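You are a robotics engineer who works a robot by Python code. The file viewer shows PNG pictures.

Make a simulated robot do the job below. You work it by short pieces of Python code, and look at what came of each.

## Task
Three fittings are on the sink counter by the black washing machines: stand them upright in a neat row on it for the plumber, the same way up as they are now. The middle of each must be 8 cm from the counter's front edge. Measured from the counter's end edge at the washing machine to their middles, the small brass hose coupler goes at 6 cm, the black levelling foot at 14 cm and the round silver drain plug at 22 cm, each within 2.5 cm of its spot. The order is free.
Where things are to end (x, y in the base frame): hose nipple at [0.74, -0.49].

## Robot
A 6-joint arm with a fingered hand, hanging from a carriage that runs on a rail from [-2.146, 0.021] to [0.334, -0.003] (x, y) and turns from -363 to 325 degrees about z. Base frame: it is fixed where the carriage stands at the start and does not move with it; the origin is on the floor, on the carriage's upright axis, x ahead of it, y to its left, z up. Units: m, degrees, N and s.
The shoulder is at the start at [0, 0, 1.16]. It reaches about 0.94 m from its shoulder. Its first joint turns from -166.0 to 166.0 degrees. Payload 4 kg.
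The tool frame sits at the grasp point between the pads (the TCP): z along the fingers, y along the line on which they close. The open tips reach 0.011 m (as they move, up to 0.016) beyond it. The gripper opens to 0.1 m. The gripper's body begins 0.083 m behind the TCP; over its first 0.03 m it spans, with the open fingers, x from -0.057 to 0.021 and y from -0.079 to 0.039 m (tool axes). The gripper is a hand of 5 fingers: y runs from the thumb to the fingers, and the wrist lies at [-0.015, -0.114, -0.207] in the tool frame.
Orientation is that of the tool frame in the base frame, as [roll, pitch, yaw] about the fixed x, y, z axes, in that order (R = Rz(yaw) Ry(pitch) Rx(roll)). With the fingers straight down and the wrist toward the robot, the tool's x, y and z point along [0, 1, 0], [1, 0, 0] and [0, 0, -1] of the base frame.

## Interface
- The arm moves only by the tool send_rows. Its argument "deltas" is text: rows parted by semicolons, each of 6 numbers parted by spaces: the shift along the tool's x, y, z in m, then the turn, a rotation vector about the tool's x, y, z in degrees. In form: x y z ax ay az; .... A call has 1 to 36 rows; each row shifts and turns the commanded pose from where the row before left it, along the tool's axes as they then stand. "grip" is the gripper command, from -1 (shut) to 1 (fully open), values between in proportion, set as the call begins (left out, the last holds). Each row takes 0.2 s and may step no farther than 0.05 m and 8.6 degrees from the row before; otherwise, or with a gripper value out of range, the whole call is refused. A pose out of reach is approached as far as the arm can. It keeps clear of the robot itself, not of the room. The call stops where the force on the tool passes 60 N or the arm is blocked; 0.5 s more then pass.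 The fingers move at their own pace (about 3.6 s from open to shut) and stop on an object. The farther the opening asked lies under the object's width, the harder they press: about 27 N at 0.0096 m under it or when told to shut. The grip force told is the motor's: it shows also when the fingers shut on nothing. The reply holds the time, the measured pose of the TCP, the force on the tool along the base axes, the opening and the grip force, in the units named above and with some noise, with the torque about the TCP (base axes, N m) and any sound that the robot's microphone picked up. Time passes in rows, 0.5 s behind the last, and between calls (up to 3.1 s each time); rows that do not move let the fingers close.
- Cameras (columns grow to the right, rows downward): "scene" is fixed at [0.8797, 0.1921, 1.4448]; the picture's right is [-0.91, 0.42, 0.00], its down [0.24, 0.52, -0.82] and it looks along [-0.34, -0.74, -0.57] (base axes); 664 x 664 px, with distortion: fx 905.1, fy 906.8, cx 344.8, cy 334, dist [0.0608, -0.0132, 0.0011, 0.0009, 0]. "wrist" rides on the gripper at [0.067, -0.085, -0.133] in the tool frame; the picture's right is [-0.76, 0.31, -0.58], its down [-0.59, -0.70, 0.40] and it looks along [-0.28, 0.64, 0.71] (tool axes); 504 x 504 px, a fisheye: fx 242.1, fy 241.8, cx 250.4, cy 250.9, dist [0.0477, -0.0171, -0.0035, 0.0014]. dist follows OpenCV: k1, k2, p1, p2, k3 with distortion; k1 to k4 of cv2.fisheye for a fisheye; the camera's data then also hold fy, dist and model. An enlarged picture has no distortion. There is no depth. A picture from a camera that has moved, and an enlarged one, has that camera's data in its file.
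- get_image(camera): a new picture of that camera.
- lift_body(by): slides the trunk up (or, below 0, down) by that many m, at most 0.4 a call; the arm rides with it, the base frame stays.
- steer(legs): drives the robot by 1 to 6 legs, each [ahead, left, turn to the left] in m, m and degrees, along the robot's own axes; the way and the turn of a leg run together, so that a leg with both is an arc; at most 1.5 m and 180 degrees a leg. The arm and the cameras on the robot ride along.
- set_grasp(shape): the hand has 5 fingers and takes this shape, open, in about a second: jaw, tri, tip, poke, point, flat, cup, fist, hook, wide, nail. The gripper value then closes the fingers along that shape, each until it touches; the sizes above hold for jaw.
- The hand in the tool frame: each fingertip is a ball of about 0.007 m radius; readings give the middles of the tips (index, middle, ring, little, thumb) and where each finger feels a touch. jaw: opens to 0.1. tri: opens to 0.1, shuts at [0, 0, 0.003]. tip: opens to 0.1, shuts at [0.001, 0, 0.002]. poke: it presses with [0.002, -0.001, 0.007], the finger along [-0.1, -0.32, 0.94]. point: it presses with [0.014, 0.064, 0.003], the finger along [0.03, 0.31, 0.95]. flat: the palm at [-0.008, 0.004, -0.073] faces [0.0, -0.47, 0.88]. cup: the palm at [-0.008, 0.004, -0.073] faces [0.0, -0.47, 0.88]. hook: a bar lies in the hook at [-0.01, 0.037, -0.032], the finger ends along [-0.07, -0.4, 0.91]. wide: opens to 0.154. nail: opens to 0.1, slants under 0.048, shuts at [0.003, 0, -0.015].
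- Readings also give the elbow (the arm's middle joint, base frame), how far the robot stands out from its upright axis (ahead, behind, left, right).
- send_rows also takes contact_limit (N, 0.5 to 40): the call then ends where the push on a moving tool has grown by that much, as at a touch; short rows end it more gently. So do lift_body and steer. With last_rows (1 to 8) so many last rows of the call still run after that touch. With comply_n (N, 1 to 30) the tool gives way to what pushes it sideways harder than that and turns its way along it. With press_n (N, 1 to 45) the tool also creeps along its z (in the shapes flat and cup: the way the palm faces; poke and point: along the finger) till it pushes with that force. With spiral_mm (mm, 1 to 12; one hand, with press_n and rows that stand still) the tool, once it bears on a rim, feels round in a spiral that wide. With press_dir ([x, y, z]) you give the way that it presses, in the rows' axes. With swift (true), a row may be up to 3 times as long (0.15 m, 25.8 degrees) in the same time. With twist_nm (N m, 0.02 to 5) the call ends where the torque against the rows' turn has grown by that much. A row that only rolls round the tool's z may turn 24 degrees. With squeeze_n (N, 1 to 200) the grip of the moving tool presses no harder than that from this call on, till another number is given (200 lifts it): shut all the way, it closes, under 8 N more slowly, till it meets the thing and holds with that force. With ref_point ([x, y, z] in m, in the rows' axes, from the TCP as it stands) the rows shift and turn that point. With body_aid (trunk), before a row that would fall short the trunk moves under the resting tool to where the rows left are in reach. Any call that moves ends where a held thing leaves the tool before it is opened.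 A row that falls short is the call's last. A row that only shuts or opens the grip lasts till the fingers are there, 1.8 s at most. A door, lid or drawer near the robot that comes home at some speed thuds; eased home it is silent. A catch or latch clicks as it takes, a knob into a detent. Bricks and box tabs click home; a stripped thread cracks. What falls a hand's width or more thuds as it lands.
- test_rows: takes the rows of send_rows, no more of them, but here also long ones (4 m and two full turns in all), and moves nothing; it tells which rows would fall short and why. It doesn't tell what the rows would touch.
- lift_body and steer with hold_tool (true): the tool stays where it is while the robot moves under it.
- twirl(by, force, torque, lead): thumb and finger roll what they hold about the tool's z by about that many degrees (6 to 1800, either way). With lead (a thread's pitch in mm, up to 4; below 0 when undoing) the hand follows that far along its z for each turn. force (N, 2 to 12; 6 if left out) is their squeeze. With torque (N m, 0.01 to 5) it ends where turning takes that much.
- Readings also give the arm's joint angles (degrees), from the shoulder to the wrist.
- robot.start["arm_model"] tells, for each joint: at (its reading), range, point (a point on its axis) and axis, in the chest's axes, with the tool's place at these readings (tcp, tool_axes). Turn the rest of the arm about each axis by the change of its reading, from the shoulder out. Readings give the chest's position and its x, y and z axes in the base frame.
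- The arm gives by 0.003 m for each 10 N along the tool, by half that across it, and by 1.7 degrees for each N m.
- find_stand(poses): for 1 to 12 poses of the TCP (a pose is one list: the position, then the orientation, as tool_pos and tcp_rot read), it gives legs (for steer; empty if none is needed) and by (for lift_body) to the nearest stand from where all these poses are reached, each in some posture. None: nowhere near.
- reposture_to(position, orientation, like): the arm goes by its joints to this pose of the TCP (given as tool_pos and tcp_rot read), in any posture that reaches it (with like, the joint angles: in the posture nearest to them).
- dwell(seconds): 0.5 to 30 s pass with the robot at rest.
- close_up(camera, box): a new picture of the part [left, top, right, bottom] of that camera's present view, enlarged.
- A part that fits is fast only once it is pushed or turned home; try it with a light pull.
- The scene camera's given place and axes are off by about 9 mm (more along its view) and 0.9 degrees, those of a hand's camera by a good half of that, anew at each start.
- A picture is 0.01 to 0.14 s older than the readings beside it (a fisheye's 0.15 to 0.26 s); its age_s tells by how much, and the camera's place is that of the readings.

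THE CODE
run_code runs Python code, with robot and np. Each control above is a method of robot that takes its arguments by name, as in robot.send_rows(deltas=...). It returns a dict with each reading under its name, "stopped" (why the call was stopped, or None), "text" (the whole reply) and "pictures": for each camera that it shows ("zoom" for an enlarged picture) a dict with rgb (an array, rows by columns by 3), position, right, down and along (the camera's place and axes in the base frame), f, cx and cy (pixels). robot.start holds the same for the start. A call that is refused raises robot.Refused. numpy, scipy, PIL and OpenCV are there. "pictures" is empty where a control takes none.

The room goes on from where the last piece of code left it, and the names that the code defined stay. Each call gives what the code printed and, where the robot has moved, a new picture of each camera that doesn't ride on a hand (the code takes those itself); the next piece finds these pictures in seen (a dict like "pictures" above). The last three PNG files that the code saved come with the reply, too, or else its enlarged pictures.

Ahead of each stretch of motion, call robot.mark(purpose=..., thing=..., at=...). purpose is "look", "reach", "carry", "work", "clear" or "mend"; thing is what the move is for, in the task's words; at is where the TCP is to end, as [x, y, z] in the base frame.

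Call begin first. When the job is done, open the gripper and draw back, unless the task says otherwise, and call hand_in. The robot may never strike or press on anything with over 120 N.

Request:
begin()

```text
The code runs in /workdir/runs/start0.
time: 0.0
tool_pos: [0.6172, -0.1085, 1.0053]
tcp_rot: [-180.0, 0.1, 89.9]
contact_force: [-1.2, -0.3, -0.2]
wrist_torque: [-0.03, 0.0, -0.02]
gripper_width: 0.0998
grip_force: 0.1
shape: jaw
fingertips: [[0.0057, 0.0556, 0.0002], [-0.0106, 0.0568, 0.0045], [-0.0274, 0.0574, 0.0003], [-0.0431, 0.0526, -0.0213], [0.0004, -0.0587, 0.003]]
joint angles: [11.2, 51.4, 0.0, 96.7, 17.5, -112.5, -25.2]
elbow: [0.3072, -0.0628, 0.9574]
trunk travel left (down, up): [-0.433, 0.167]
robot x, y, heading: [-0.0038, 0.0025, -0.1]
stands out: [0.687, 0.094, 0.094, 0.175]
chest position: [0.0, -0.0001, 1.16]
chest axes: [[1.0, 0.0, 0.0], [0.0, 1.0, 0.0], [0.0, 0.0, 1.0]]
at 0 s; pictures: scene
```

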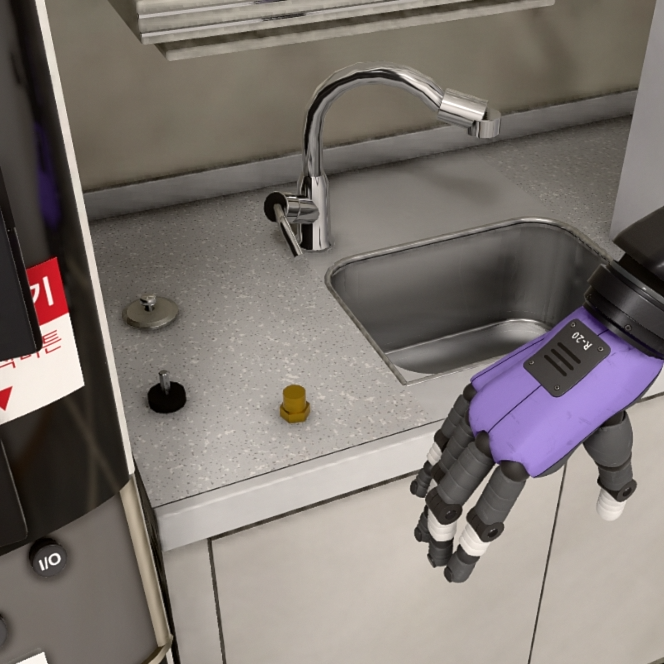

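```python
from PIL import Image
import json
print({k:(v if k not in('pictures',) else list(v.keys())) for k,v in robot.start.items()})
s=robot.get_image(camera='scene'); w=robot.get_image(camera='wrist')
for r in (s,w):
    for k,p in r['pictures'].items():
        print(k,{a:b for a,b in p.items() if a!='rgb'})
S0=s['pictures']['scene']; W0=w['pictures']['wrist']
Image.fromarray(S0['rgb']).resize((1328,1328),Image.LANCZOS).save('s0.png')
Image.fromarray(W0['rgb']).resize((1008,1008),Image.LANCZOS).save('w0.png')
z=robot.close_up(camera='scene',box=[100,270,340,510])
Z0=z['pictures']['zoom'];print({a:b for a,b in Z0.items() if a!='rgb'},Z0['rgb'].shape)
Image.fromarray(Z0['rgb']).save('z0.png')
```

```text
{'stopped': None, 'text': 'time: 0.0\ntool_pos: [0.6172, -0.1085, 1.0053]\ntcp_rot: [-180.0, 0.1, 89.9]\ncontact_force: [-1.2, -0.3, -0.2]\nwrist_torque: [-0.03, 0.0, -0.02]\ngripper_width: 0.0998\ngrip_force: 0.1\nshape: jaw\nfingertips: [[0.0057, 0.0556, 0.0002], [-0.0106, 0.0568, 0.0045], [-0.0274, 0.0574, 0.0003], [-0.0431, 0.0526, -0.0213], [0.0004, -0.0587, 0.003]]\njoint angles: [11.2, 51.4, 0.0, 96.7, 17.5, -112.5, -25.2]\nelbow: [0.3072, -0.0628, 0.9574]\ntrunk travel left (down, up): [-0.433, 0.167]\nrobot x, y, heading: [-0.0038, 0.0025, -0.1]\nstands out: [0.687, 0.094, 0.094, 0.175]\nchest position: [0.0, -0.0001, 1.16]\nchest axes: [[1.0, 0.0, 0.0], [0.0, 1.0, 0.0], [0.0, 0.0, 1.0]]', 'time': 0.0, 'tool_pos': [0.6172, -0.1085, 1.0053], 'tcp_rot': [-180.0, 0.1, 89.9], 'contact_force': [-1.2, -0.3, -0.2], 'wrist_torque': [-0.03, 0.0, -0.02], 'gripper_width': 0.0998, 'grip_force': 0.1, 'shape': 'jaw', 'fingertips': [[0.0057, 0.0556, 0.0002], [-0.0106, 0.0568, 0.0045], [-0.0274, 0.0574, 0.0003], [-0.0431, 0.0526, -0.0213], [0.0004, -0.0587, 0.003]], 'joint angles':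 [11.2, 51.4, 0.0, 96.7, 17.5, -112.5, -25.2], 'elbow': [0.3072, -0.0628, 0.9574], 'trunk travel left (down, up)': [-0.433, 0.167], 'robot x, y, heading': [-0.0038, 0.0025, -0.1], 'stands out': [0.687, 0.094, 0.094, 0.175], 'chest position': [0.0, -0.0001, 1.16], 'chest axes': [[1.0, 0.0, 0.0], [0.0, 1.0, 0.0], [0.0, 0.0, 1.0]], 'pictures': ['scene', 'wrist'], 'arm_model': {'at': [11.2, 51.36, 0.0, 96.68, 17.51, -112.53, -25.23], 'range': [[-164.0, 164.0], [-66.0, 124.0], [0.0, 0.0], [2.0, 147.0], [-84.0, 84.0], [-115.0, 115.0], [-172.0, 172.0]], 'point': [[0.0, 0.0, 0.1028], [0.0, 0.0, 0.0], [0.0853, -0.0169, -0.0695], [0.3074, -0.0608, -0.2025], [0.4682, -0.0927, -0.0105], [0.5024, -0.1234, 0.0527], [0.5444, -0.1235, -0.0032]], 'axis': [[0.0, 0.0, -1.0], [-0.1942, -0.981, 0.0], [0.0, 0.0, 0.0], [-0.1942, -0.981, 0.0], [0.8322, -0.1647, -0.5294], [-0.3414, -0.9046, -0.2553], [0.6013, -0.0014, -0.799]], 'slides': [False, False, False, False, False, False, False], 'tcp': [0.6165, -0.1087, -0.1543], 'tool_axes': [[0.0009, 1.0, -0.0011], [1.0, -0.0009, -0.0007], [-0.0007, -0.0011, -1.0]]}}
scene {'position': array([0.8797, 0.1921, 1.4448]), 'right': array([-0.9079,  0.4192,  0.    ]), 'down': array([ 0.2402,  0.5202, -0.8195]), 'along': array([-0.3435, -0.7441, -0.573 ]), 'f': 905.1, 'cx': 344.8, 'cy': 334.0, 'fy': 906.8, 'dist': array([ 0.0608, -0.0132,  0.0011,  0.0009,  0.    ]), 'model': 'radial', 'age_s': 0.036}
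wrist {'position': array([ 0.5323, -0.042 ,  1.138 ]), 'right': array([ 0.3075, -0.7559,  0.5781]), 'down': array([-0.7032, -0.5897, -0.397 ]), 'along': array([ 0.641 , -0.2845, -0.7129]), 'f': 242.1, 'cx': 250.4, 'cy': 250.9, 'fy': 241.8, 'dist': array([ 0.0477, -0.0171, -0.0035,  0.0014]), 'model': 'fisheye', 'age_s': 0.237}
{'position': array([0.8797, 0.1921, 1.4448]), 'right': array([-0.9079,  0.4192,  0.    ]), 'down': array([ 0.2402,  0.5202, -0.8195]), 'along': array([-0.3435, -0.7441, -0.573 ]), 'f': 2513.7, 'cx': 677.1, 'cy': 177.4, 'age_s': 0.036} (664, 664, 3)
at 0 s; pictures: s0.png, w0.png, z0.png
```

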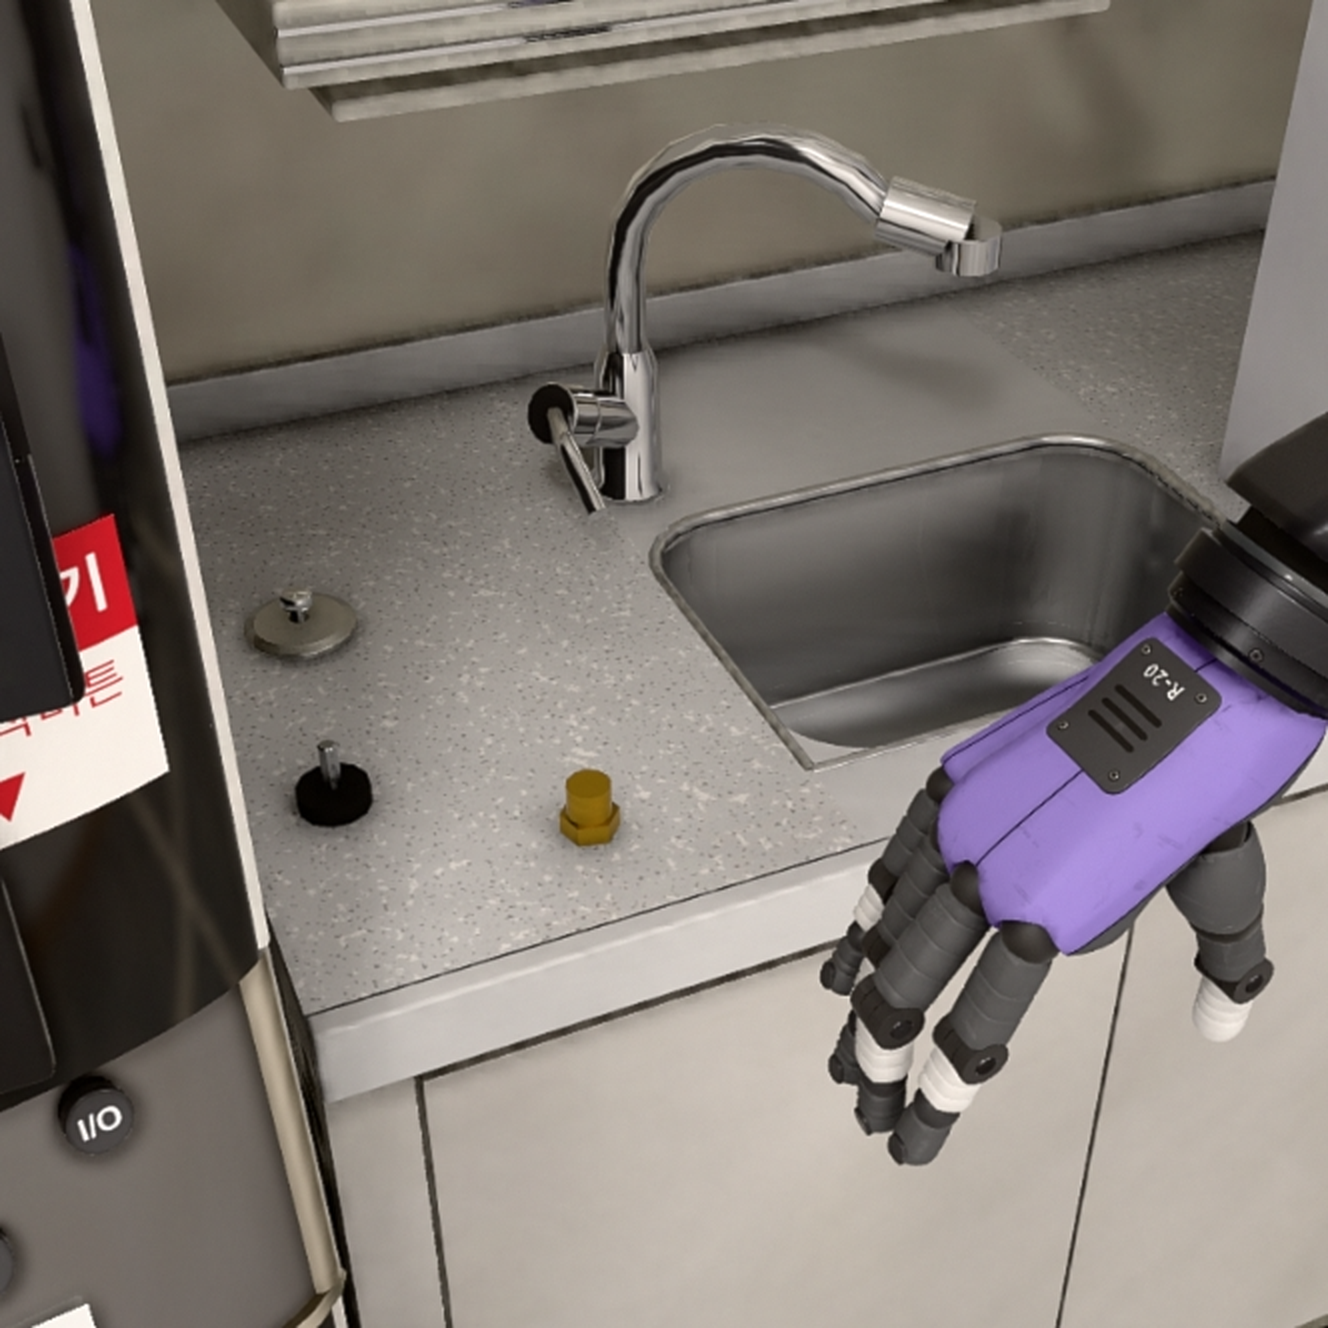

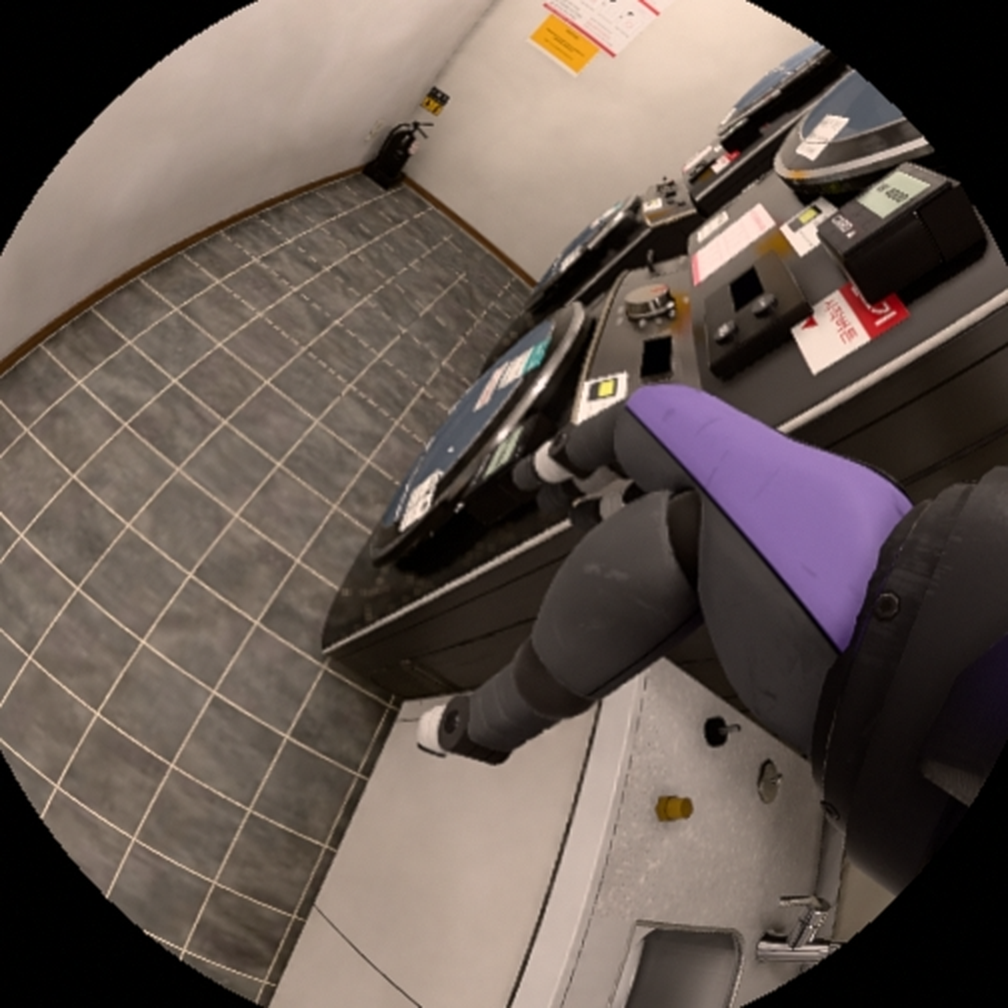

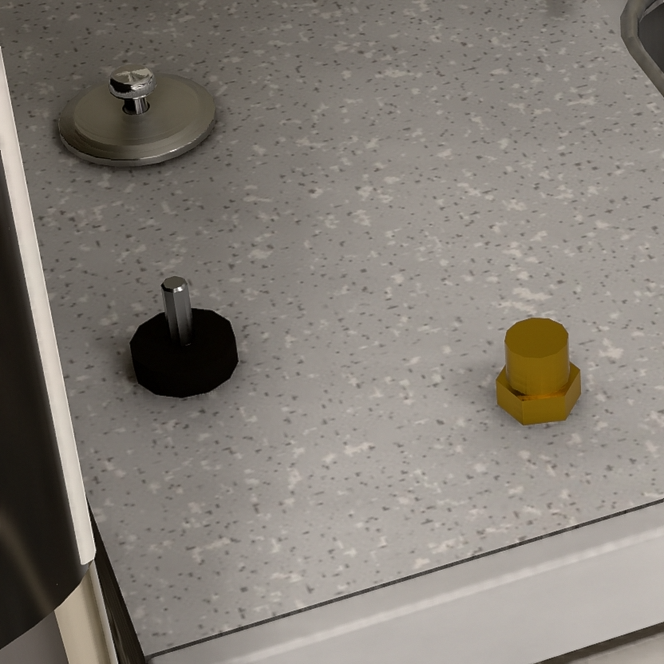

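```python
import cv2
from scipy.spatial.transform import Rotation as Rot
def ray(p,u,v):
    f=p['f'];fy=p.get('fy',f)
    K=np.array([[f,0,p['cx']],[0,fy,p['cy']],[0,0,1.]])
    pt=np.array([[[u,v]]],float)
    if p.get('model')=='fisheye':
        xd=(u-p['cx'])/f; yd=(v-p['cy'])/fy; td=np.hypot(xd,yd); k=p['dist']; t=td
        for i in range(30):
            t=t-(t*(1+k[0]*t**2+k[1]*t**4+k[2]*t**6+k[3]*t**8)-td)/(1+3*k[0]*t**2+5*k[1]*t**4+7*k[2]*t**6+9*k[3]*t**8)
        c=np.array([np.sin(t)*xd/td,np.sin(t)*yd/td,np.cos(t)])
    elif 'dist' in p:
        x,y=cv2.undistortPoints(pt,K,np.array(p['dist']))[0,0]; c=np.array([x,y,1])
    else: c=np.array([(u-p['cx'])/f,(v-p['cy'])/fy,1])
    d=c[0]*np.array(p['right'])+c[1]*np.array(p['down'])+c[2]*np.array(p['along'])
    return np.array(p['position'],float),d/np.linalg.norm(d)
def proj(p,X):
    X=np.atleast_2d(np.array(X,float))-p['position']
    c=np.stack([X@p['right'],X@p['down'],X@p['along']],1)
    f=p['f'];fy=p.get('fy',f)
    if p.get('model')=='fisheye':
        r=np.hypot(c[:,0],c[:,1]);t=np.arctan2(r,c[:,2]);k=p['dist']
        td=t*(1+k[0]*t**2+k[1]*t**4+k[2]*t**6+k[3]*t**8)
        return np.stack([p['cx']+f*td*c[:,0]/r,p['cy']+fy*td*c[:,1]/r],1)
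    K=np.array([[f,0,p['cx']],[0,fy,p['cy']],[0,0,1.]])
    return cv2.projectPoints(c,np.zeros(3),np.zeros(3),K,np.array(p.get('dist',np.zeros(5))))[0][:,0]
def onz(p,u,v,z):
    o,d=ray(p,u,v);return o+d*(z-o[2])/d[2]
def tri(rs):
    A=np.zeros((3,3));b=np.zeros(3)
    for o,d in rs:
        M=np.eye(3)-np.outer(d,d);A+=M;b+=M@o
    X=np.linalg.solve(A,b)
    return X,[float(np.linalg.norm(np.cross(X-o,d))) for o,d in rs]
def zoom(cam,box,name=None):
    z=robot.close_up(camera=cam,box=[int(b) for b in box])['pictures']['zoom']
    if name: Image.fromarray(z['rgb']).save(name)
    return z
np.set_printoptions(precision=4,suppress=True)
ZW=zoom('wrist',[300,320,410,430],'zw.png')
print({a:b for a,b in ZW.items() if a!='rgb'},ZW['rgb'].shape)
Za=zoom('scene',[100,280,240,420],'za.png')
Zb=zoom('scene',[110,430,250,570],'zb.png')
```

```text
{'position': array([ 0.5323, -0.042 ,  1.138 ]), 'right': array([ 0.3075, -0.7559,  0.5781]), 'down': array([-0.7032, -0.5897, -0.397 ]), 'along': array([ 0.641 , -0.2845, -0.7129]), 'f': 645.1, 'cx': -126.1, 'cy': -191.3, 'age_s': 0.237} (504, 504, 3)
at 0 s; pictures: zw.png, za.png, zb.png
```

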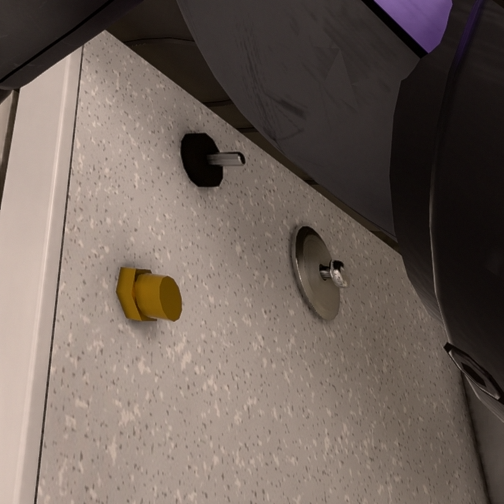

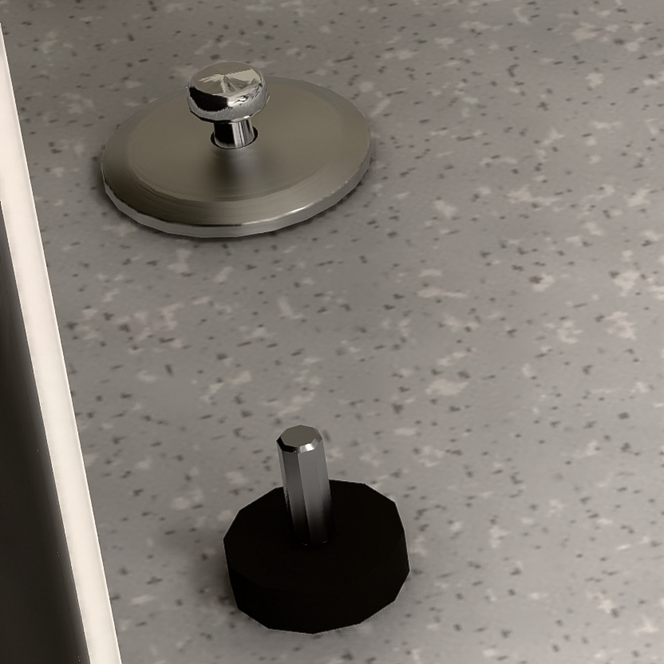

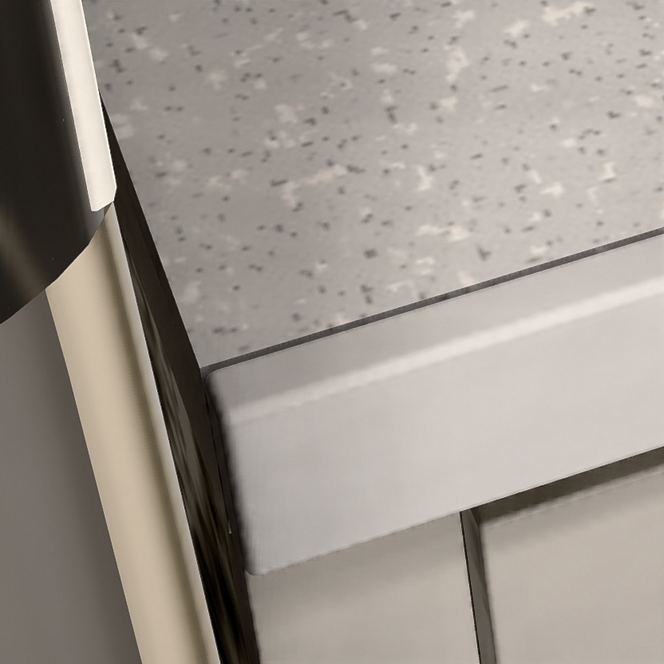

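```python
pairs={'nip_top':((Z0,536.5,338),(ZW,170.5,298.5)),
'foot_top':((Za,299.5,436),(ZW,242.5,159)),
'plug_top':((Za,226,78),(ZW,343,273)),
'corner':((Zb,201,368),(ZW,82,43)),
'corner2':((Zb,201,368),(ZW,105,31)),
}
for k,(a,b) in pairs.items():
    print(k,tri([ray(*a),ray(*b)]))
print('sinkcorner',tri([ray(S0,404.5,385),ray(W0,637/2,922/2)]))
print('tapbase',tri([ray(S0,298,255),ray(W0,780/2,901/2)]))
for z in (0.84,0.85,0.86):
    print(z,'corner',onz(Zb,201,368,z),'front',onz(Zb,660,229,z),onz(S0,440,420,z),'end',onz(Zb,101,95,z))
    print('  W front',onz(ZW,82,50,z),onz(ZW,38,500,z),'end',onz(ZW,105,31,z),onz(ZW,400,254,z))
ZW2=zoom('wrist',[280,310,350,380],'zw2.png')
Zc=zoom('scene',[240,350,350,460],'zc.png')
```

```text
nip_top (array([ 0.6269, -0.4763,  0.8555]), [0.015620101384616798, 0.015620101384616841])
foot_top (array([ 0.7407, -0.5576,  0.8595]), [0.01697487630251306, 0.016974876302513153])
plug_top (array([ 0.7173, -0.7224,  0.8466]), [0.02023248133559186, 0.02023248133559198])
corner (array([ 0.7878, -0.4446,  0.7928]), [0.013749387431871702, 0.013749387431871868])
corner2 (array([ 0.7901, -0.4319,  0.8159]), [0.006350373550655281, 0.0063503735506554694])
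sinkcorner (array([ 0.5069, -0.4622,  0.8368]), [0.014259292558980795, 0.01425929255898083])
tapbase (array([ 0.5421, -0.682 ,  0.8837]), [0.01910044406100807, 0.019100444061008134])
0.84 corner [ 0.7921 -0.4166  0.84  ] front [ 0.6989 -0.4155  0.84  ] [ 0.4929 -0.4129  0.84  ] end [ 0.7906 -0.5014  0.84  ]
  W front [ 0.743  -0.3727  0.84  ] [ 0.522  -0.3753  0.84  ] end [ 0.7683 -0.3937  0.84  ] [ 0.7672 -0.7982  0.84  ]
0.85 corner [ 0.7936 -0.4065  0.85  ] front [ 0.7019 -0.4055  0.85  ] [ 0.4993 -0.4029  0.85  ] end [ 0.7921 -0.4899  0.85  ]
  W front [ 0.7359 -0.3616  0.85  ] [ 0.5223 -0.3641  0.85  ] end [ 0.7603 -0.3819  0.85  ] [ 0.7593 -0.7728  0.85  ]
0.86 corner [ 0.795  -0.3965  0.86  ] front [ 0.7049 -0.3954  0.86  ] [ 0.5057 -0.3929  0.86  ] end [ 0.7936 -0.4784  0.86  ]
  W front [ 0.7288 -0.3505  0.86  ] [ 0.5227 -0.3529  0.86  ] end [ 0.7524 -0.3701  0.86  ] [ 0.7515 -0.7474  0.86  ]
at 0 s; pictures: zw2.png, zc.png
```

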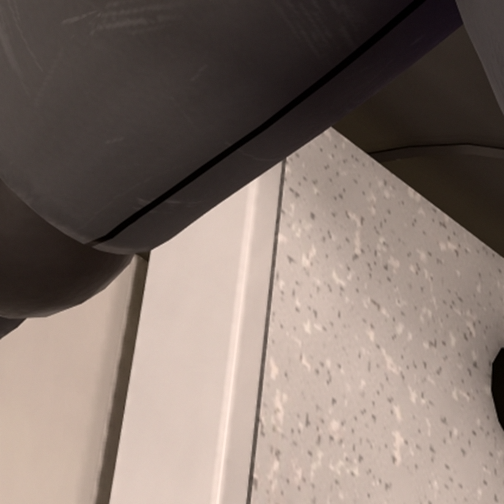

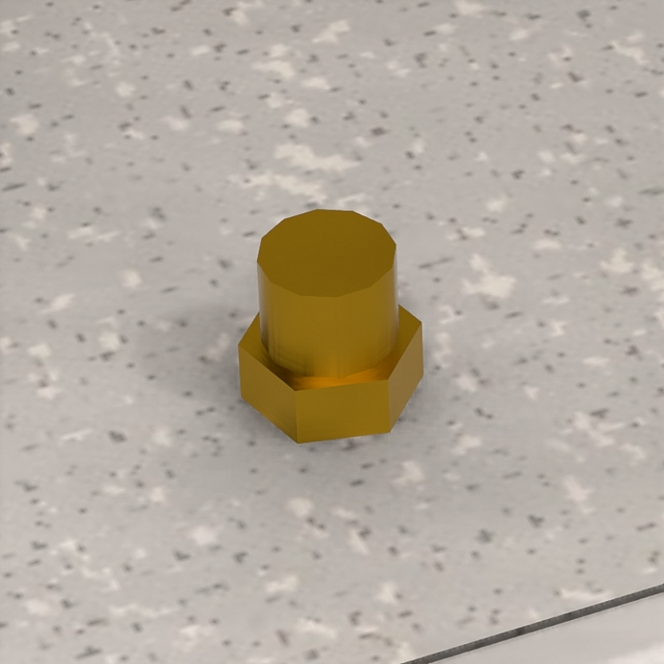

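```python
def Rof(rpy): return Rot.from_euler('xyz',rpy,degrees=True).as_matrix()
st=robot.start
R0=Rof(st['tcp_rot']);P0=np.array(st['tool_pos'])
tips0=P0+np.array(st['fingertips'])@R0.T
def draw(p,pts,name,sc=1,rad=None):
    im=cv2.resize(p['rgb'],None,fx=sc,fy=sc,interpolation=cv2.INTER_CUBIC).copy()
    for i,(u,v) in enumerate(proj(p,pts)):
        c=(int(round((u+.5)*sc-.5)),int(round((v+.5)*sc-.5)))
        cv2.drawMarker(im,c,(0,255,0),cv2.MARKER_CROSS,9,1)
    Image.fromarray(im).save(name)
Zh=zoom('scene',[395,470,515,590]); draw(Zh,tips0,'zh.png')
Zt=zoom('scene',[550,440,660,550]); draw(Zt,tips0,'zt.png')
ZWh=zoom('wrist',[180,200,380,400]); draw(ZWh,tips0,'zwh.png',2)
print(proj(Zh,tips0),proj(Zt,tips0),proj(ZWh,tips0))
print(Zh['f']*0.007/np.linalg.norm(tips0[0]-Zh['position']))
```

```text
[[ 317.4482  707.4095]
 [ 231.0428  627.9228]
 [ 155.1994  497.    ]
 [ 135.2174  255.8213]
 [1141.5911  358.7381]] [[-586.057   957.4722]
 [-680.7378  870.3728]
 [-763.8451  726.9108]
 [-785.7409  462.6334]
 [ 317.018   575.407 ]] [[198.9134  91.5985]
 [221.8981 117.452 ]
 [257.2821 135.7918]
 [320.9693 147.2953]
 [ 91.0017 397.0211]]
61.84082719800428
at 0 s; pictures: zh.png, zt.png, zwh.png
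```

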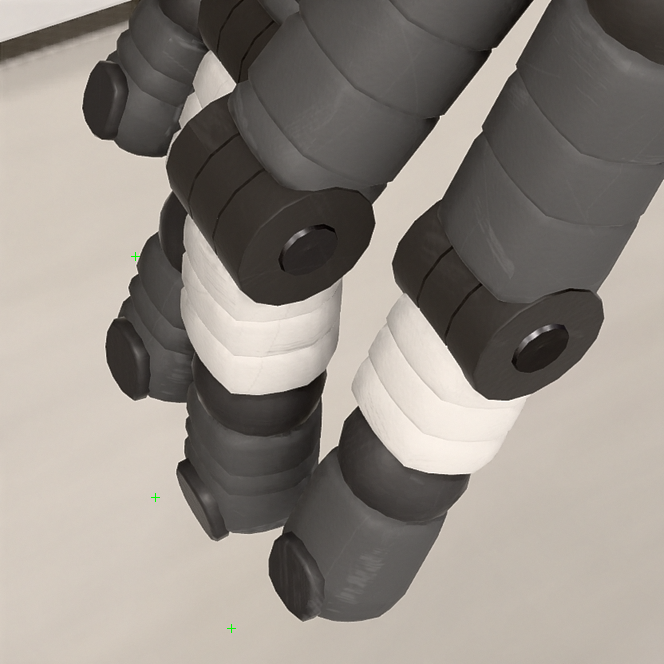

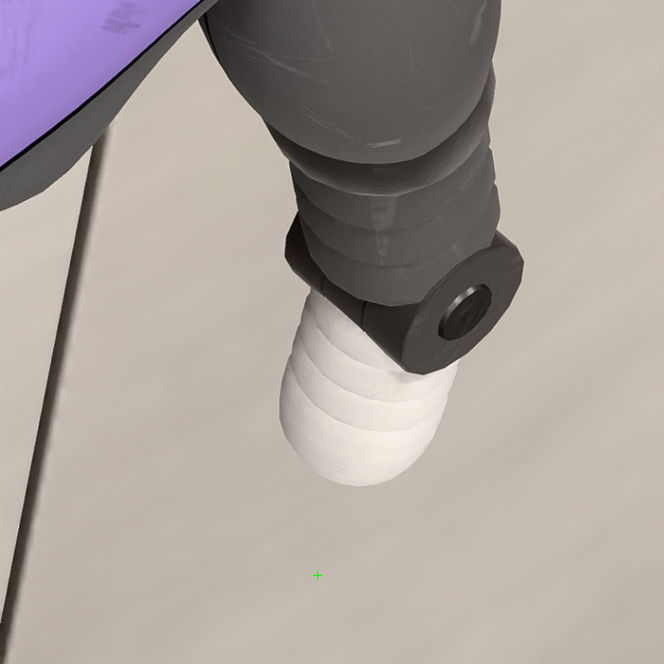

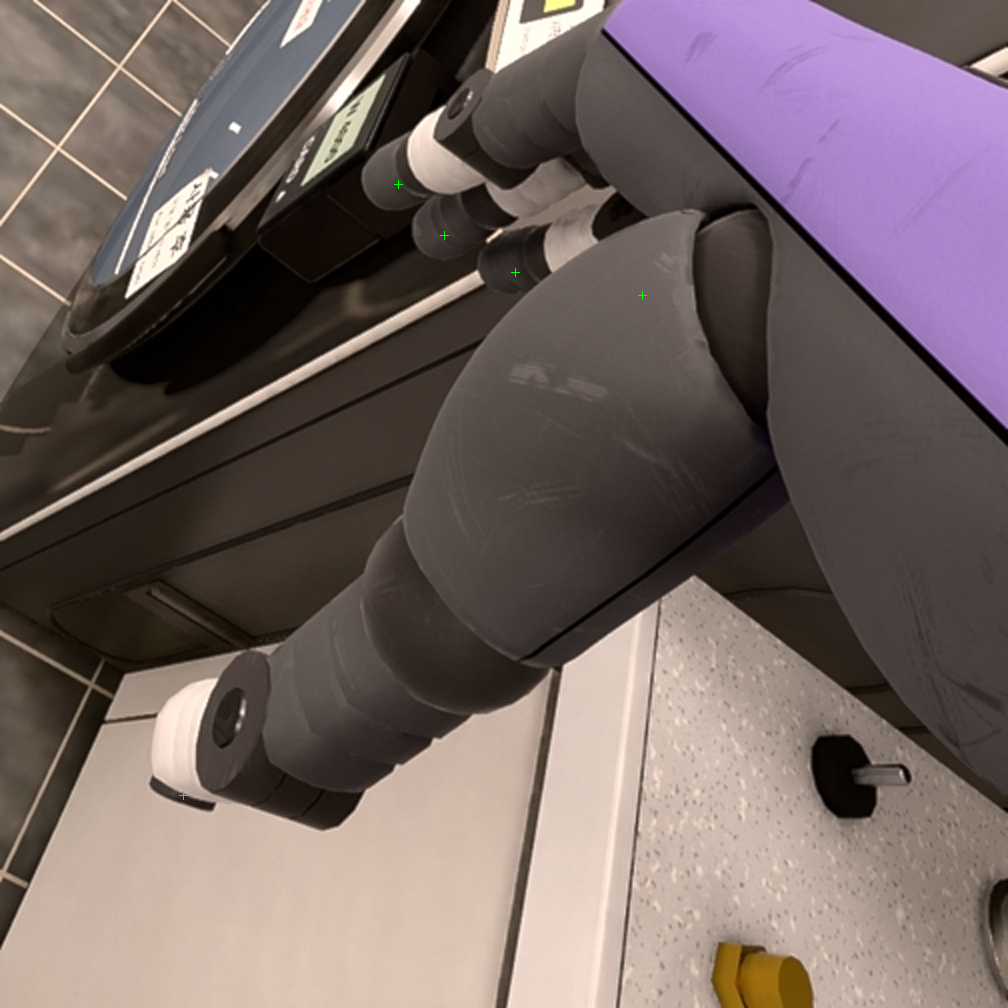

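```python
from scipy.ndimage import map_coordinates, gaussian_filter
def gray(p): return cv2.cvtColor(p['rgb'],cv2.COLOR_RGB2GRAY).astype(float)
def trace(p,a,b,kind,n=40,w=3):
    g=gaussian_filter(gray(p),0.7)
    d0=ray(p,*a)[1];d1=ray(p,*b)[1];out=[]
    for t in np.linspace(0,1,n):
        q=proj(p,p['position']+d0*(1-t)+d1*t)[0];q2=proj(p,p['position']+d0*(1-t-.01)+d1*(t+.01))[0]
        tn=(q2-q)/np.linalg.norm(q2-q);nn=np.array([-tn[1],tn[0]])
        s=np.arange(-w,w+.01,.1)
        pr=np.mean([map_coordinates(g,[(q[1]+s*nn[1]+k*tn[1]),(q[0]+s*nn[0]+k*tn[0])],order=3,mode='nearest') for k in(-1,0,1)],0)
        sc={'dark':-pr,'bright':pr,'edge':np.abs(np.gradient(pr))}[kind]
        i=np.argmax(sc)
        if 0<i<len(s)-1: out.append(q+s[i]*nn)
    out=np.array(out)
    for it in range(4):
        D=np.array([ray(p,*q)[1] for q in out]);nrm=np.linalg.svd(D)[2][-1];e=D@nrm*p['f']
        k=np.abs(e)<max(2*e.std(),0.25);out=out[k]
    return out,nrm,e.std()
LS=[((48,5),(133,465),'edge','z'),((656,5),(612,232),'edge','z'),((210,542),(224,660),'dark','z'),((564,470),(529,660),'dark','z'),
((156,506),(436,421),'dark','x'),((90,221),(628,116),'dark','x'),((90,192),(635,90),'dark','x'),((215,537),(415,473),'dark','x'),((134,458),(152,505),'edge','y')]
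LW=[((645/2,675/2),(570/2,1003/2),'dark','x'),((668/2,658/2),(805/2,757/2),'edge','y'),((330/2,648/2),(565/2,523/2),'bright','z'),((785/2,427/2),(1000/2,302/2),'bright','z'),((316/2,908/2),(418/2,1005/2),'dark','z'),((600/2,708/2),(510/2,1003/2),'dark','x')]
lines=[]
for p,L,nm in((S0,LS,'S'),(W0,LW,'W')):
    im=cv2.resize(p['rgb'],None,fx=2,fy=2,interpolation=cv2.INTER_CUBIC).copy()
    for a,b,k,ax in L:
        pts,nrm,e=trace(p,a,b,k)
        print(nm,a,ax,len(pts),round(e,2),'off deg',round(np.degrees(nrm['xyz'.index(ax)]),2))
        lines.append((nm,p,pts,ax))
        for q in pts: cv2.circle(im,(int(q[0]*2+1),int(q[1]*2+1)),2,(0,255,0),-1)
    Image.fromarray(im).save(f'l{nm}.png')
def ortho(p,z,x0,x1,y0,y1,res=0.0005):
    xs=np.arange(x1,x0,-res);ys=np.arange(y0,y1,res)
    X,Y=np.meshgrid(xs,ys);uv=proj(p,np.stack([X.ravel(),Y.ravel(),np.full(X.size,z)],1)).astype(np.float32)
    return cv2.remap(p['rgb'],uv[:,0].reshape(X.shape),uv[:,1].reshape(X.shape),cv2.INTER_CUBIC),xs,ys
oa,xs,ys=ortho(Z0,0.85,0.5,0.85,-0.75,-0.38);ob,_,_=ortho(ZW,0.81,0.5,0.85,-0.75,-0.38)
Image.fromarray(np.hstack([oa,ob])).save('or.png')
```

```text
S (48, 5) z 40 0.09 off deg 0.35
S (656, 5) z 40 0.07 off deg 0.23
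S (210, 542) z 36 0.11 off deg -0.21
S (564, 470) z 40 0.04 off deg -0.24
S (156, 506) x 40 0.08 off deg 0.39
S (90, 221) x 31 0.18 off deg 0.09
S (90, 192) x 27 0.16 off deg -0.02
S (215, 537) x 40 0.08 off deg 0.47
S (134, 458) y 31 0.06 off deg -1.09
W (322.5, 337.5) x 27 0.15 off deg 0.24
W (334.0, 329.0) y 40 0.05 off deg -0.25
W (165.0, 324.0) z 40 0.07 off deg 0.03
W (392.5, 213.5) z 40 0.06 off deg 0.09
W (158.0, 454.0) z 40 0.07 off deg -0.39
W (300.0, 354.0) x 40 0.04 off deg -0.2
at 0 s; pictures: lS.png, lW.png, or.png
```

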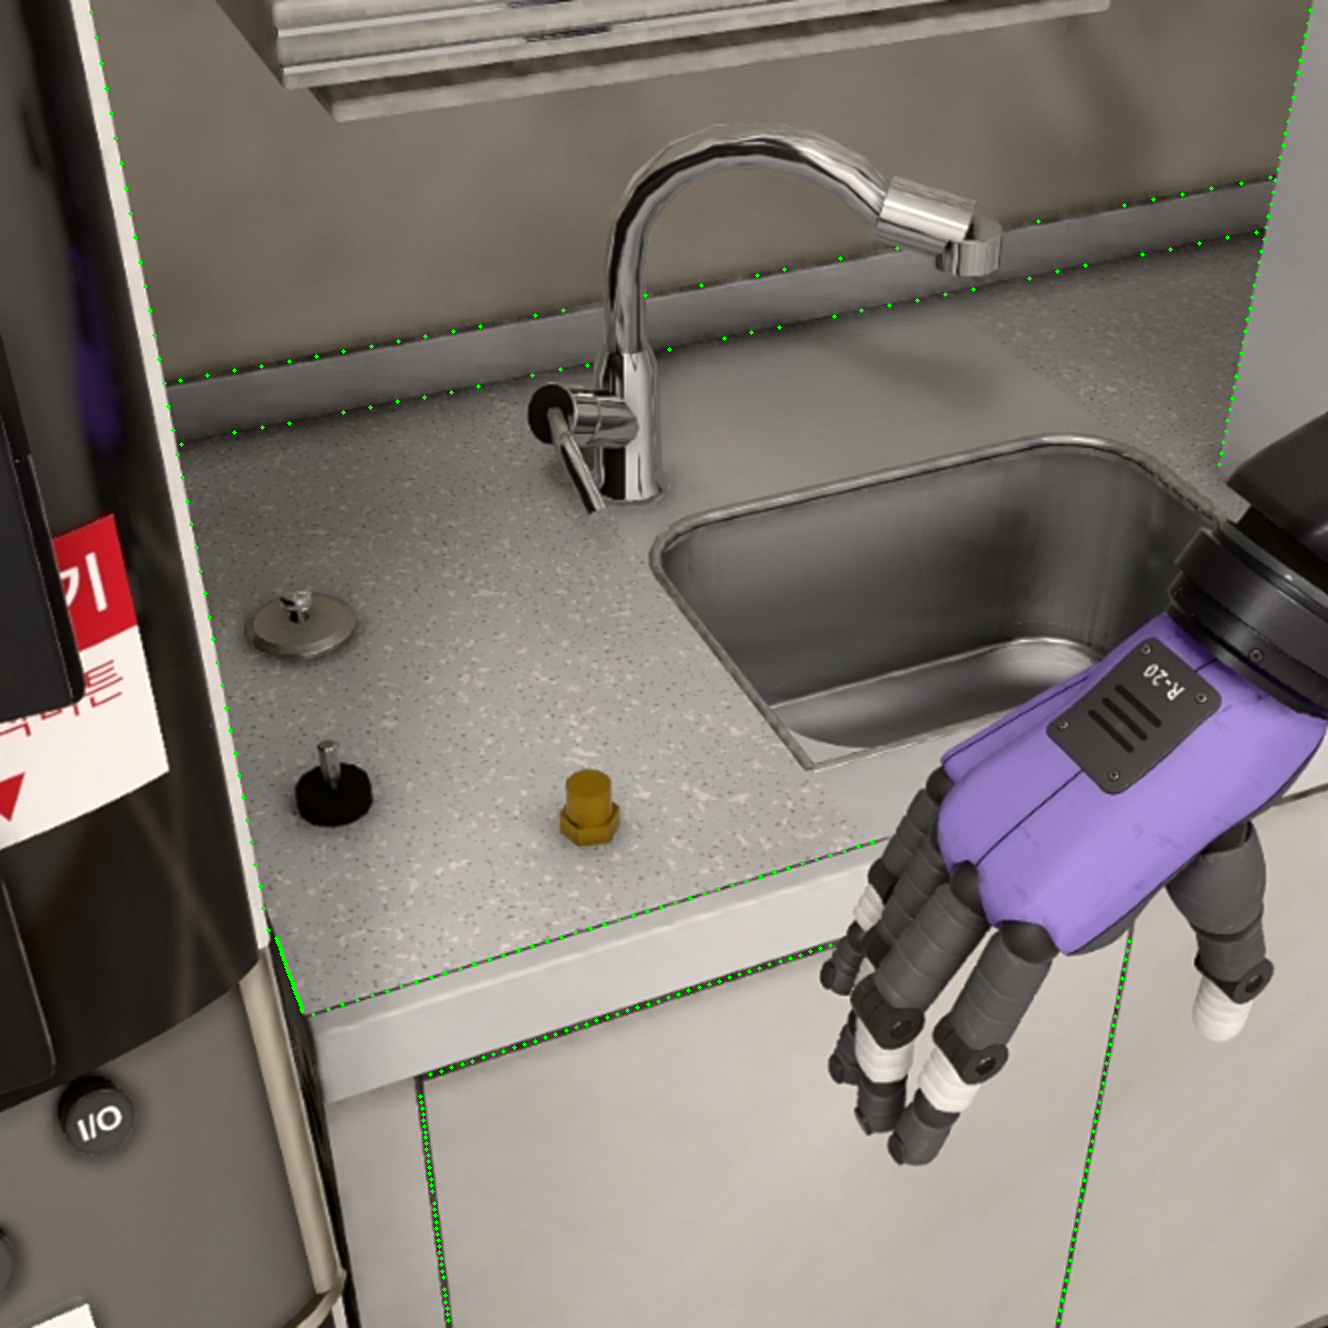

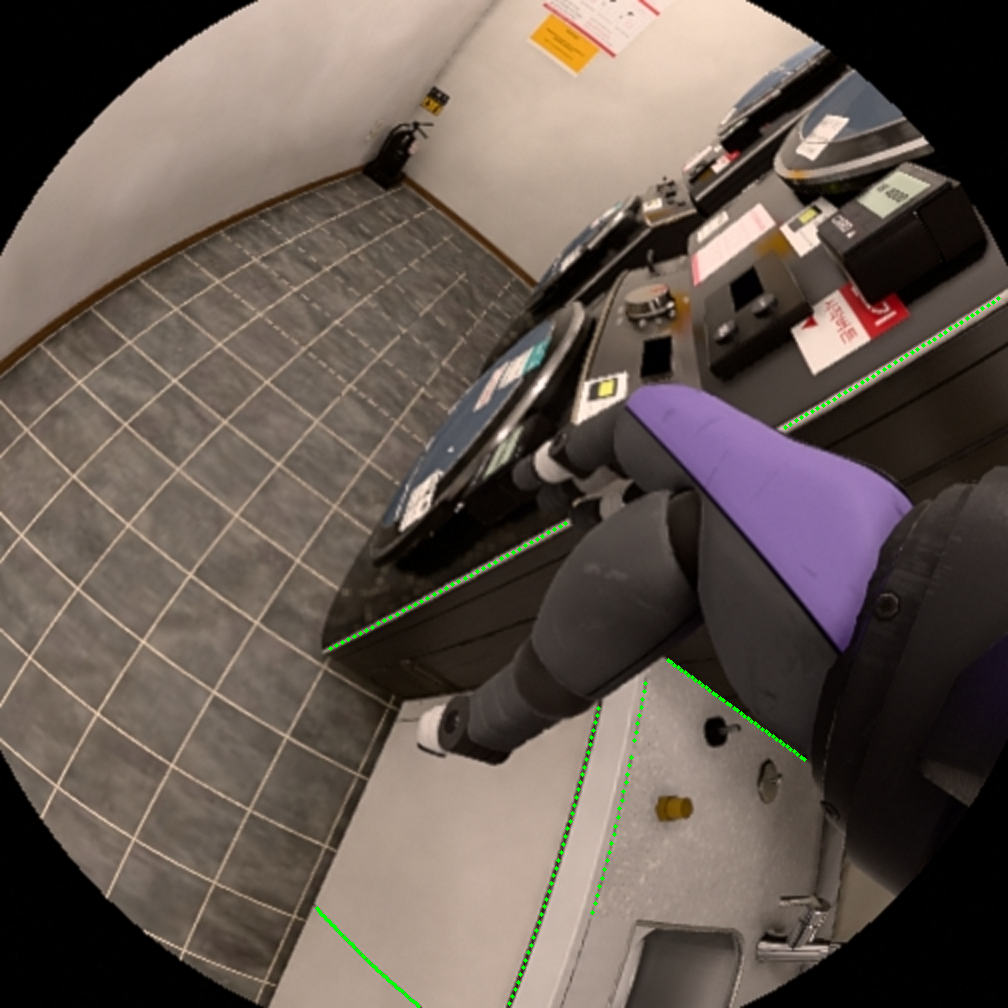

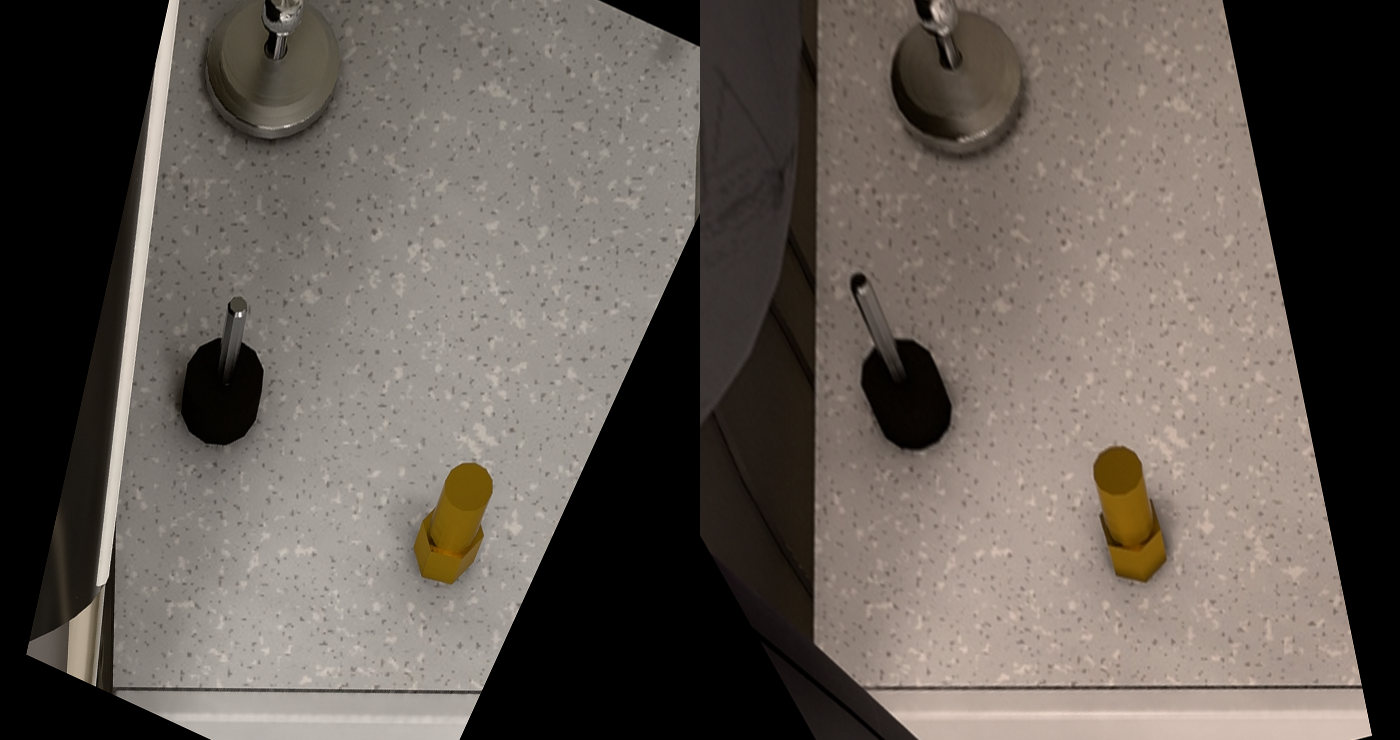

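```python
from scipy.optimize import least_squares
def hp(im):
    g=cv2.cvtColor(im,cv2.COLOR_RGB2GRAY).astype(np.float32)
    return (gaussian_filter(g,1.0)-gaussian_filter(g,8)).astype(np.float32),g
def match(pa,za,pb,zb,box=(0.5,0.85,-0.78,-0.38),T=22,Sr=36,step=36,thr=0.6,ra=None,rb=None):
    oa,xs,ys=ortho(pa,za,*box);ob,_,_=ortho(pb,zb,*box)
    A,ga=hp(oa);B,gb=hp(ob);out=[]
    for j in range(T+Sr,A.shape[0]-T-Sr,step):
        for i in range(T+Sr,A.shape[1]-T-Sr,step):
            t=A[j-T:j+T+1,i-T:i+T+1]
            if ga[j-T:j+T+1,i-T:i+T+1].min()<45 or t.std()>9 or ga[j-T:j+T+1,i-T:i+T+1].std()>14: continue
            r=cv2.matchTemplate(B[j-T-Sr:j+T+Sr+1,i-T-Sr:i+T+Sr+1],t,cv2.TM_CCOEFF_NORMED)
            _,m,_,(a,b)=cv2.minMaxLoc(r)
            if m<thr or not(0<a<2*Sr and 0<b<2*Sr) or ys[j]>-0.425: continue
            da=.5*(r[b,a-1]-r[b,a+1])/(r[b,a-1]-2*m+r[b,a+1]);db=.5*(r[b-1,a]-r[b+1,a])/(r[b-1,a]-2*m+r[b+1,a])
            out.append((xs[i],ys[j],xs[i]-(a+da-Sr)*.0005,ys[j]+(b+db-Sr)*.0005))
    out=np.array(out)
    H,mask=cv2.findHomography(out[:,:2]*1000,out[:,2:]*1000,cv2.RANSAC,0.7);out=out[mask.ravel()>0]
    ua=proj(pa,np.c_[out[:,:2],np.full(len(out),za)]);ub=proj(pb,np.c_[out[:,2:],np.full(len(out),zb)])
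    return ua,ub
ua,ub=match(Z0,0.85,ZW,0.81);print(len(ua))
def Cm(p): return np.stack([p['right'],p['down'],p['along']],1)
def corr(p,x):
    # x: 6 offsets in camera axes
    C=Cm(p);C2=C@Rot.from_rotvec(x[3:6]).as_matrix();q=dict(p)
    q['position']=np.array(p['position'])+C@x[:3];q['right'],q['down'],q['along']=C2.T;return q
def camdirs(p,uv): return np.array([np.linalg.solve(Cm(p),ray(p,*q)[1]) for q in uv])
FL=[((12,510),(310,805),'bright','y'),((62,410),(380,688),'bright','y'),((10,630),(300,905),'bright','y'),((60,805),(350,352),'bright','x'),((190,950),(320,668),'bright','x')]
obsL=[(nm,p,camdirs(p,pts),ax) for nm,p,pts,ax in lines]
obsP=[('S',Z0,camdirs(Z0,ua),'W',ZW,camdirs(ZW,ub))]
obsT=[('S',Zh,camdirs(Zh,[(352,560),(255,472),(175,345),(145,103)]),tips0[:4],0.0015),('S',Zt,camdirs(Zt,[(360,410)]),tips0[4:],0.002),
('W',ZWh,camdirs(ZWh,np.array([(395,178),(445,227),(512,262),(195,765)])/2),tips0[[0,1,2,4]],0.002)]
obsX=[('S',a[0],camdirs(a[0],[a[1:]]),'W',b[0],camdirs(b[0],[b[1:]])) for k,(a,b) in pairs.items() if 'top' in k]
def res(x):
    off={'S':x[:6],'W':x[6:12]};zc=x[12];yaw=x[13];r=[]
    r+=list(x[:3]/[.007,.007,.012])+list(x[3:6]/np.radians(.7))+list(x[6:9]/[.004,.004,.006])+list(x[9:12]/np.radians(.4))+[(yaw+0.0097)/0.003]
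    AX=Rot.from_euler('z',yaw).as_matrix()
    def rays(nm,p,c):
        q=corr(p,off[nm]);return q['position'],c@Cm(q).T
    for nm,p,c,ax in obsL:
        o,D=rays(nm,p,c);a=AX[:,'xyz'.index(ax)];n=np.cross(a,D.mean(0));n/=np.linalg.norm(n);r+=list(D@n*p['f']/0.8)
    for na,pa,ca,nb,pb,cb in obsP:
        oa,Da=rays(na,pa,ca);ob,Db=rays(nb,pb,cb)
        A=oa+Da*((zc-oa[2])/Da[:,2:3]);B=ob+Db*((zc-ob[2])/Db[:,2:3]);r+=list(((A-B)[:,:2]/0.0006).ravel())
    for na,pa,ca,nb,pb,cb in obsX:
        oa,Da=rays(na,pa,ca);ob,Db=rays(nb,pb,cb);n=np.cross(Da[0],Db[0]);r.append((oa-ob)@n/np.linalg.norm(n)/0.0006)
    for nm,p,c,X,sg in obsT:
        o,D=rays(nm,p,c);r+=list((np.cross(X-o,D)/sg).ravel())
    return np.array(r)
x0=np.zeros(14);x0[12]=0.82
sol=least_squares(res,x0,loss='soft_l1');xc=sol.x;sd=np.sqrt(np.diag(np.linalg.inv(sol.jac.T@sol.jac)))
print('S',xc[:3],np.degrees(xc[3:6]),'W',xc[6:9],np.degrees(xc[9:12]),'z',xc[12],'yaw',np.degrees(xc[13]));print(sd,np.sqrt(np.mean(sol.fun**2)));print(sol.fun[-30:])
cS=lambda p:corr(p,xc[:6]);cW=lambda p:corr(p,xc[6:12]);zc=xc[12]
for k,(a,b) in pairs.items():
    if 'top' in k: print(k,tri([ray(cS(a[0]),*a[1:]),ray(cW(b[0]),*b[1:])]))
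print('corner',onz(cS(Zb),201,368,zc),onz(cS(S0),440,420,zc),'end',onz(cW(ZW),400,254,zc))
```

```text
143
S [0.0023 0.0122 0.0162] [-0.8983 -0.3716 -0.1855] W [-0.0014  0.0012 -0.009 ] [-0.0009  0.4304  0.2823] z 0.805044588406517 yaw -0.5647665370147605
[0.0017 0.0021 0.0077 0.0015 0.0025 0.0017 0.0008 0.0012 0.003  0.0022
 0.0014 0.0021 0.0033 0.0027] 0.1922470286797167
[-0.7263 -0.7939  1.7655  0.5892  0.373  -0.5409 -0.0878  0.2266 -0.1221
  0.2166 -0.1182 -0.0124  0.2982 -0.7873  0.5158 -0.1304 -0.3282  0.3266
 -0.024  -0.1803  0.0577 -0.4738 -0.6003 -0.157  -0.4328 -0.5219 -0.1015
 -0.2179  0.723  -0.4053]
nip_top (array([ 0.6271, -0.4873,  0.8347]), [0.00021788298376643648, 0.0002178829837665171])
foot_top (array([ 0.7423, -0.5621,  0.8446]), [0.0002381579377259885, 0.00023815793772589082])
plug_top (array([ 0.718 , -0.7277,  0.8308]), [0.0005296443760296661, 0.0005296443760297165])
corner [ 0.7955 -0.4201  0.805 ] [ 0.4944 -0.4163  0.805 ] end [ 0.7908 -0.9081  0.805 ]
at 0 s; pictures: none, as the robot has not moved
```

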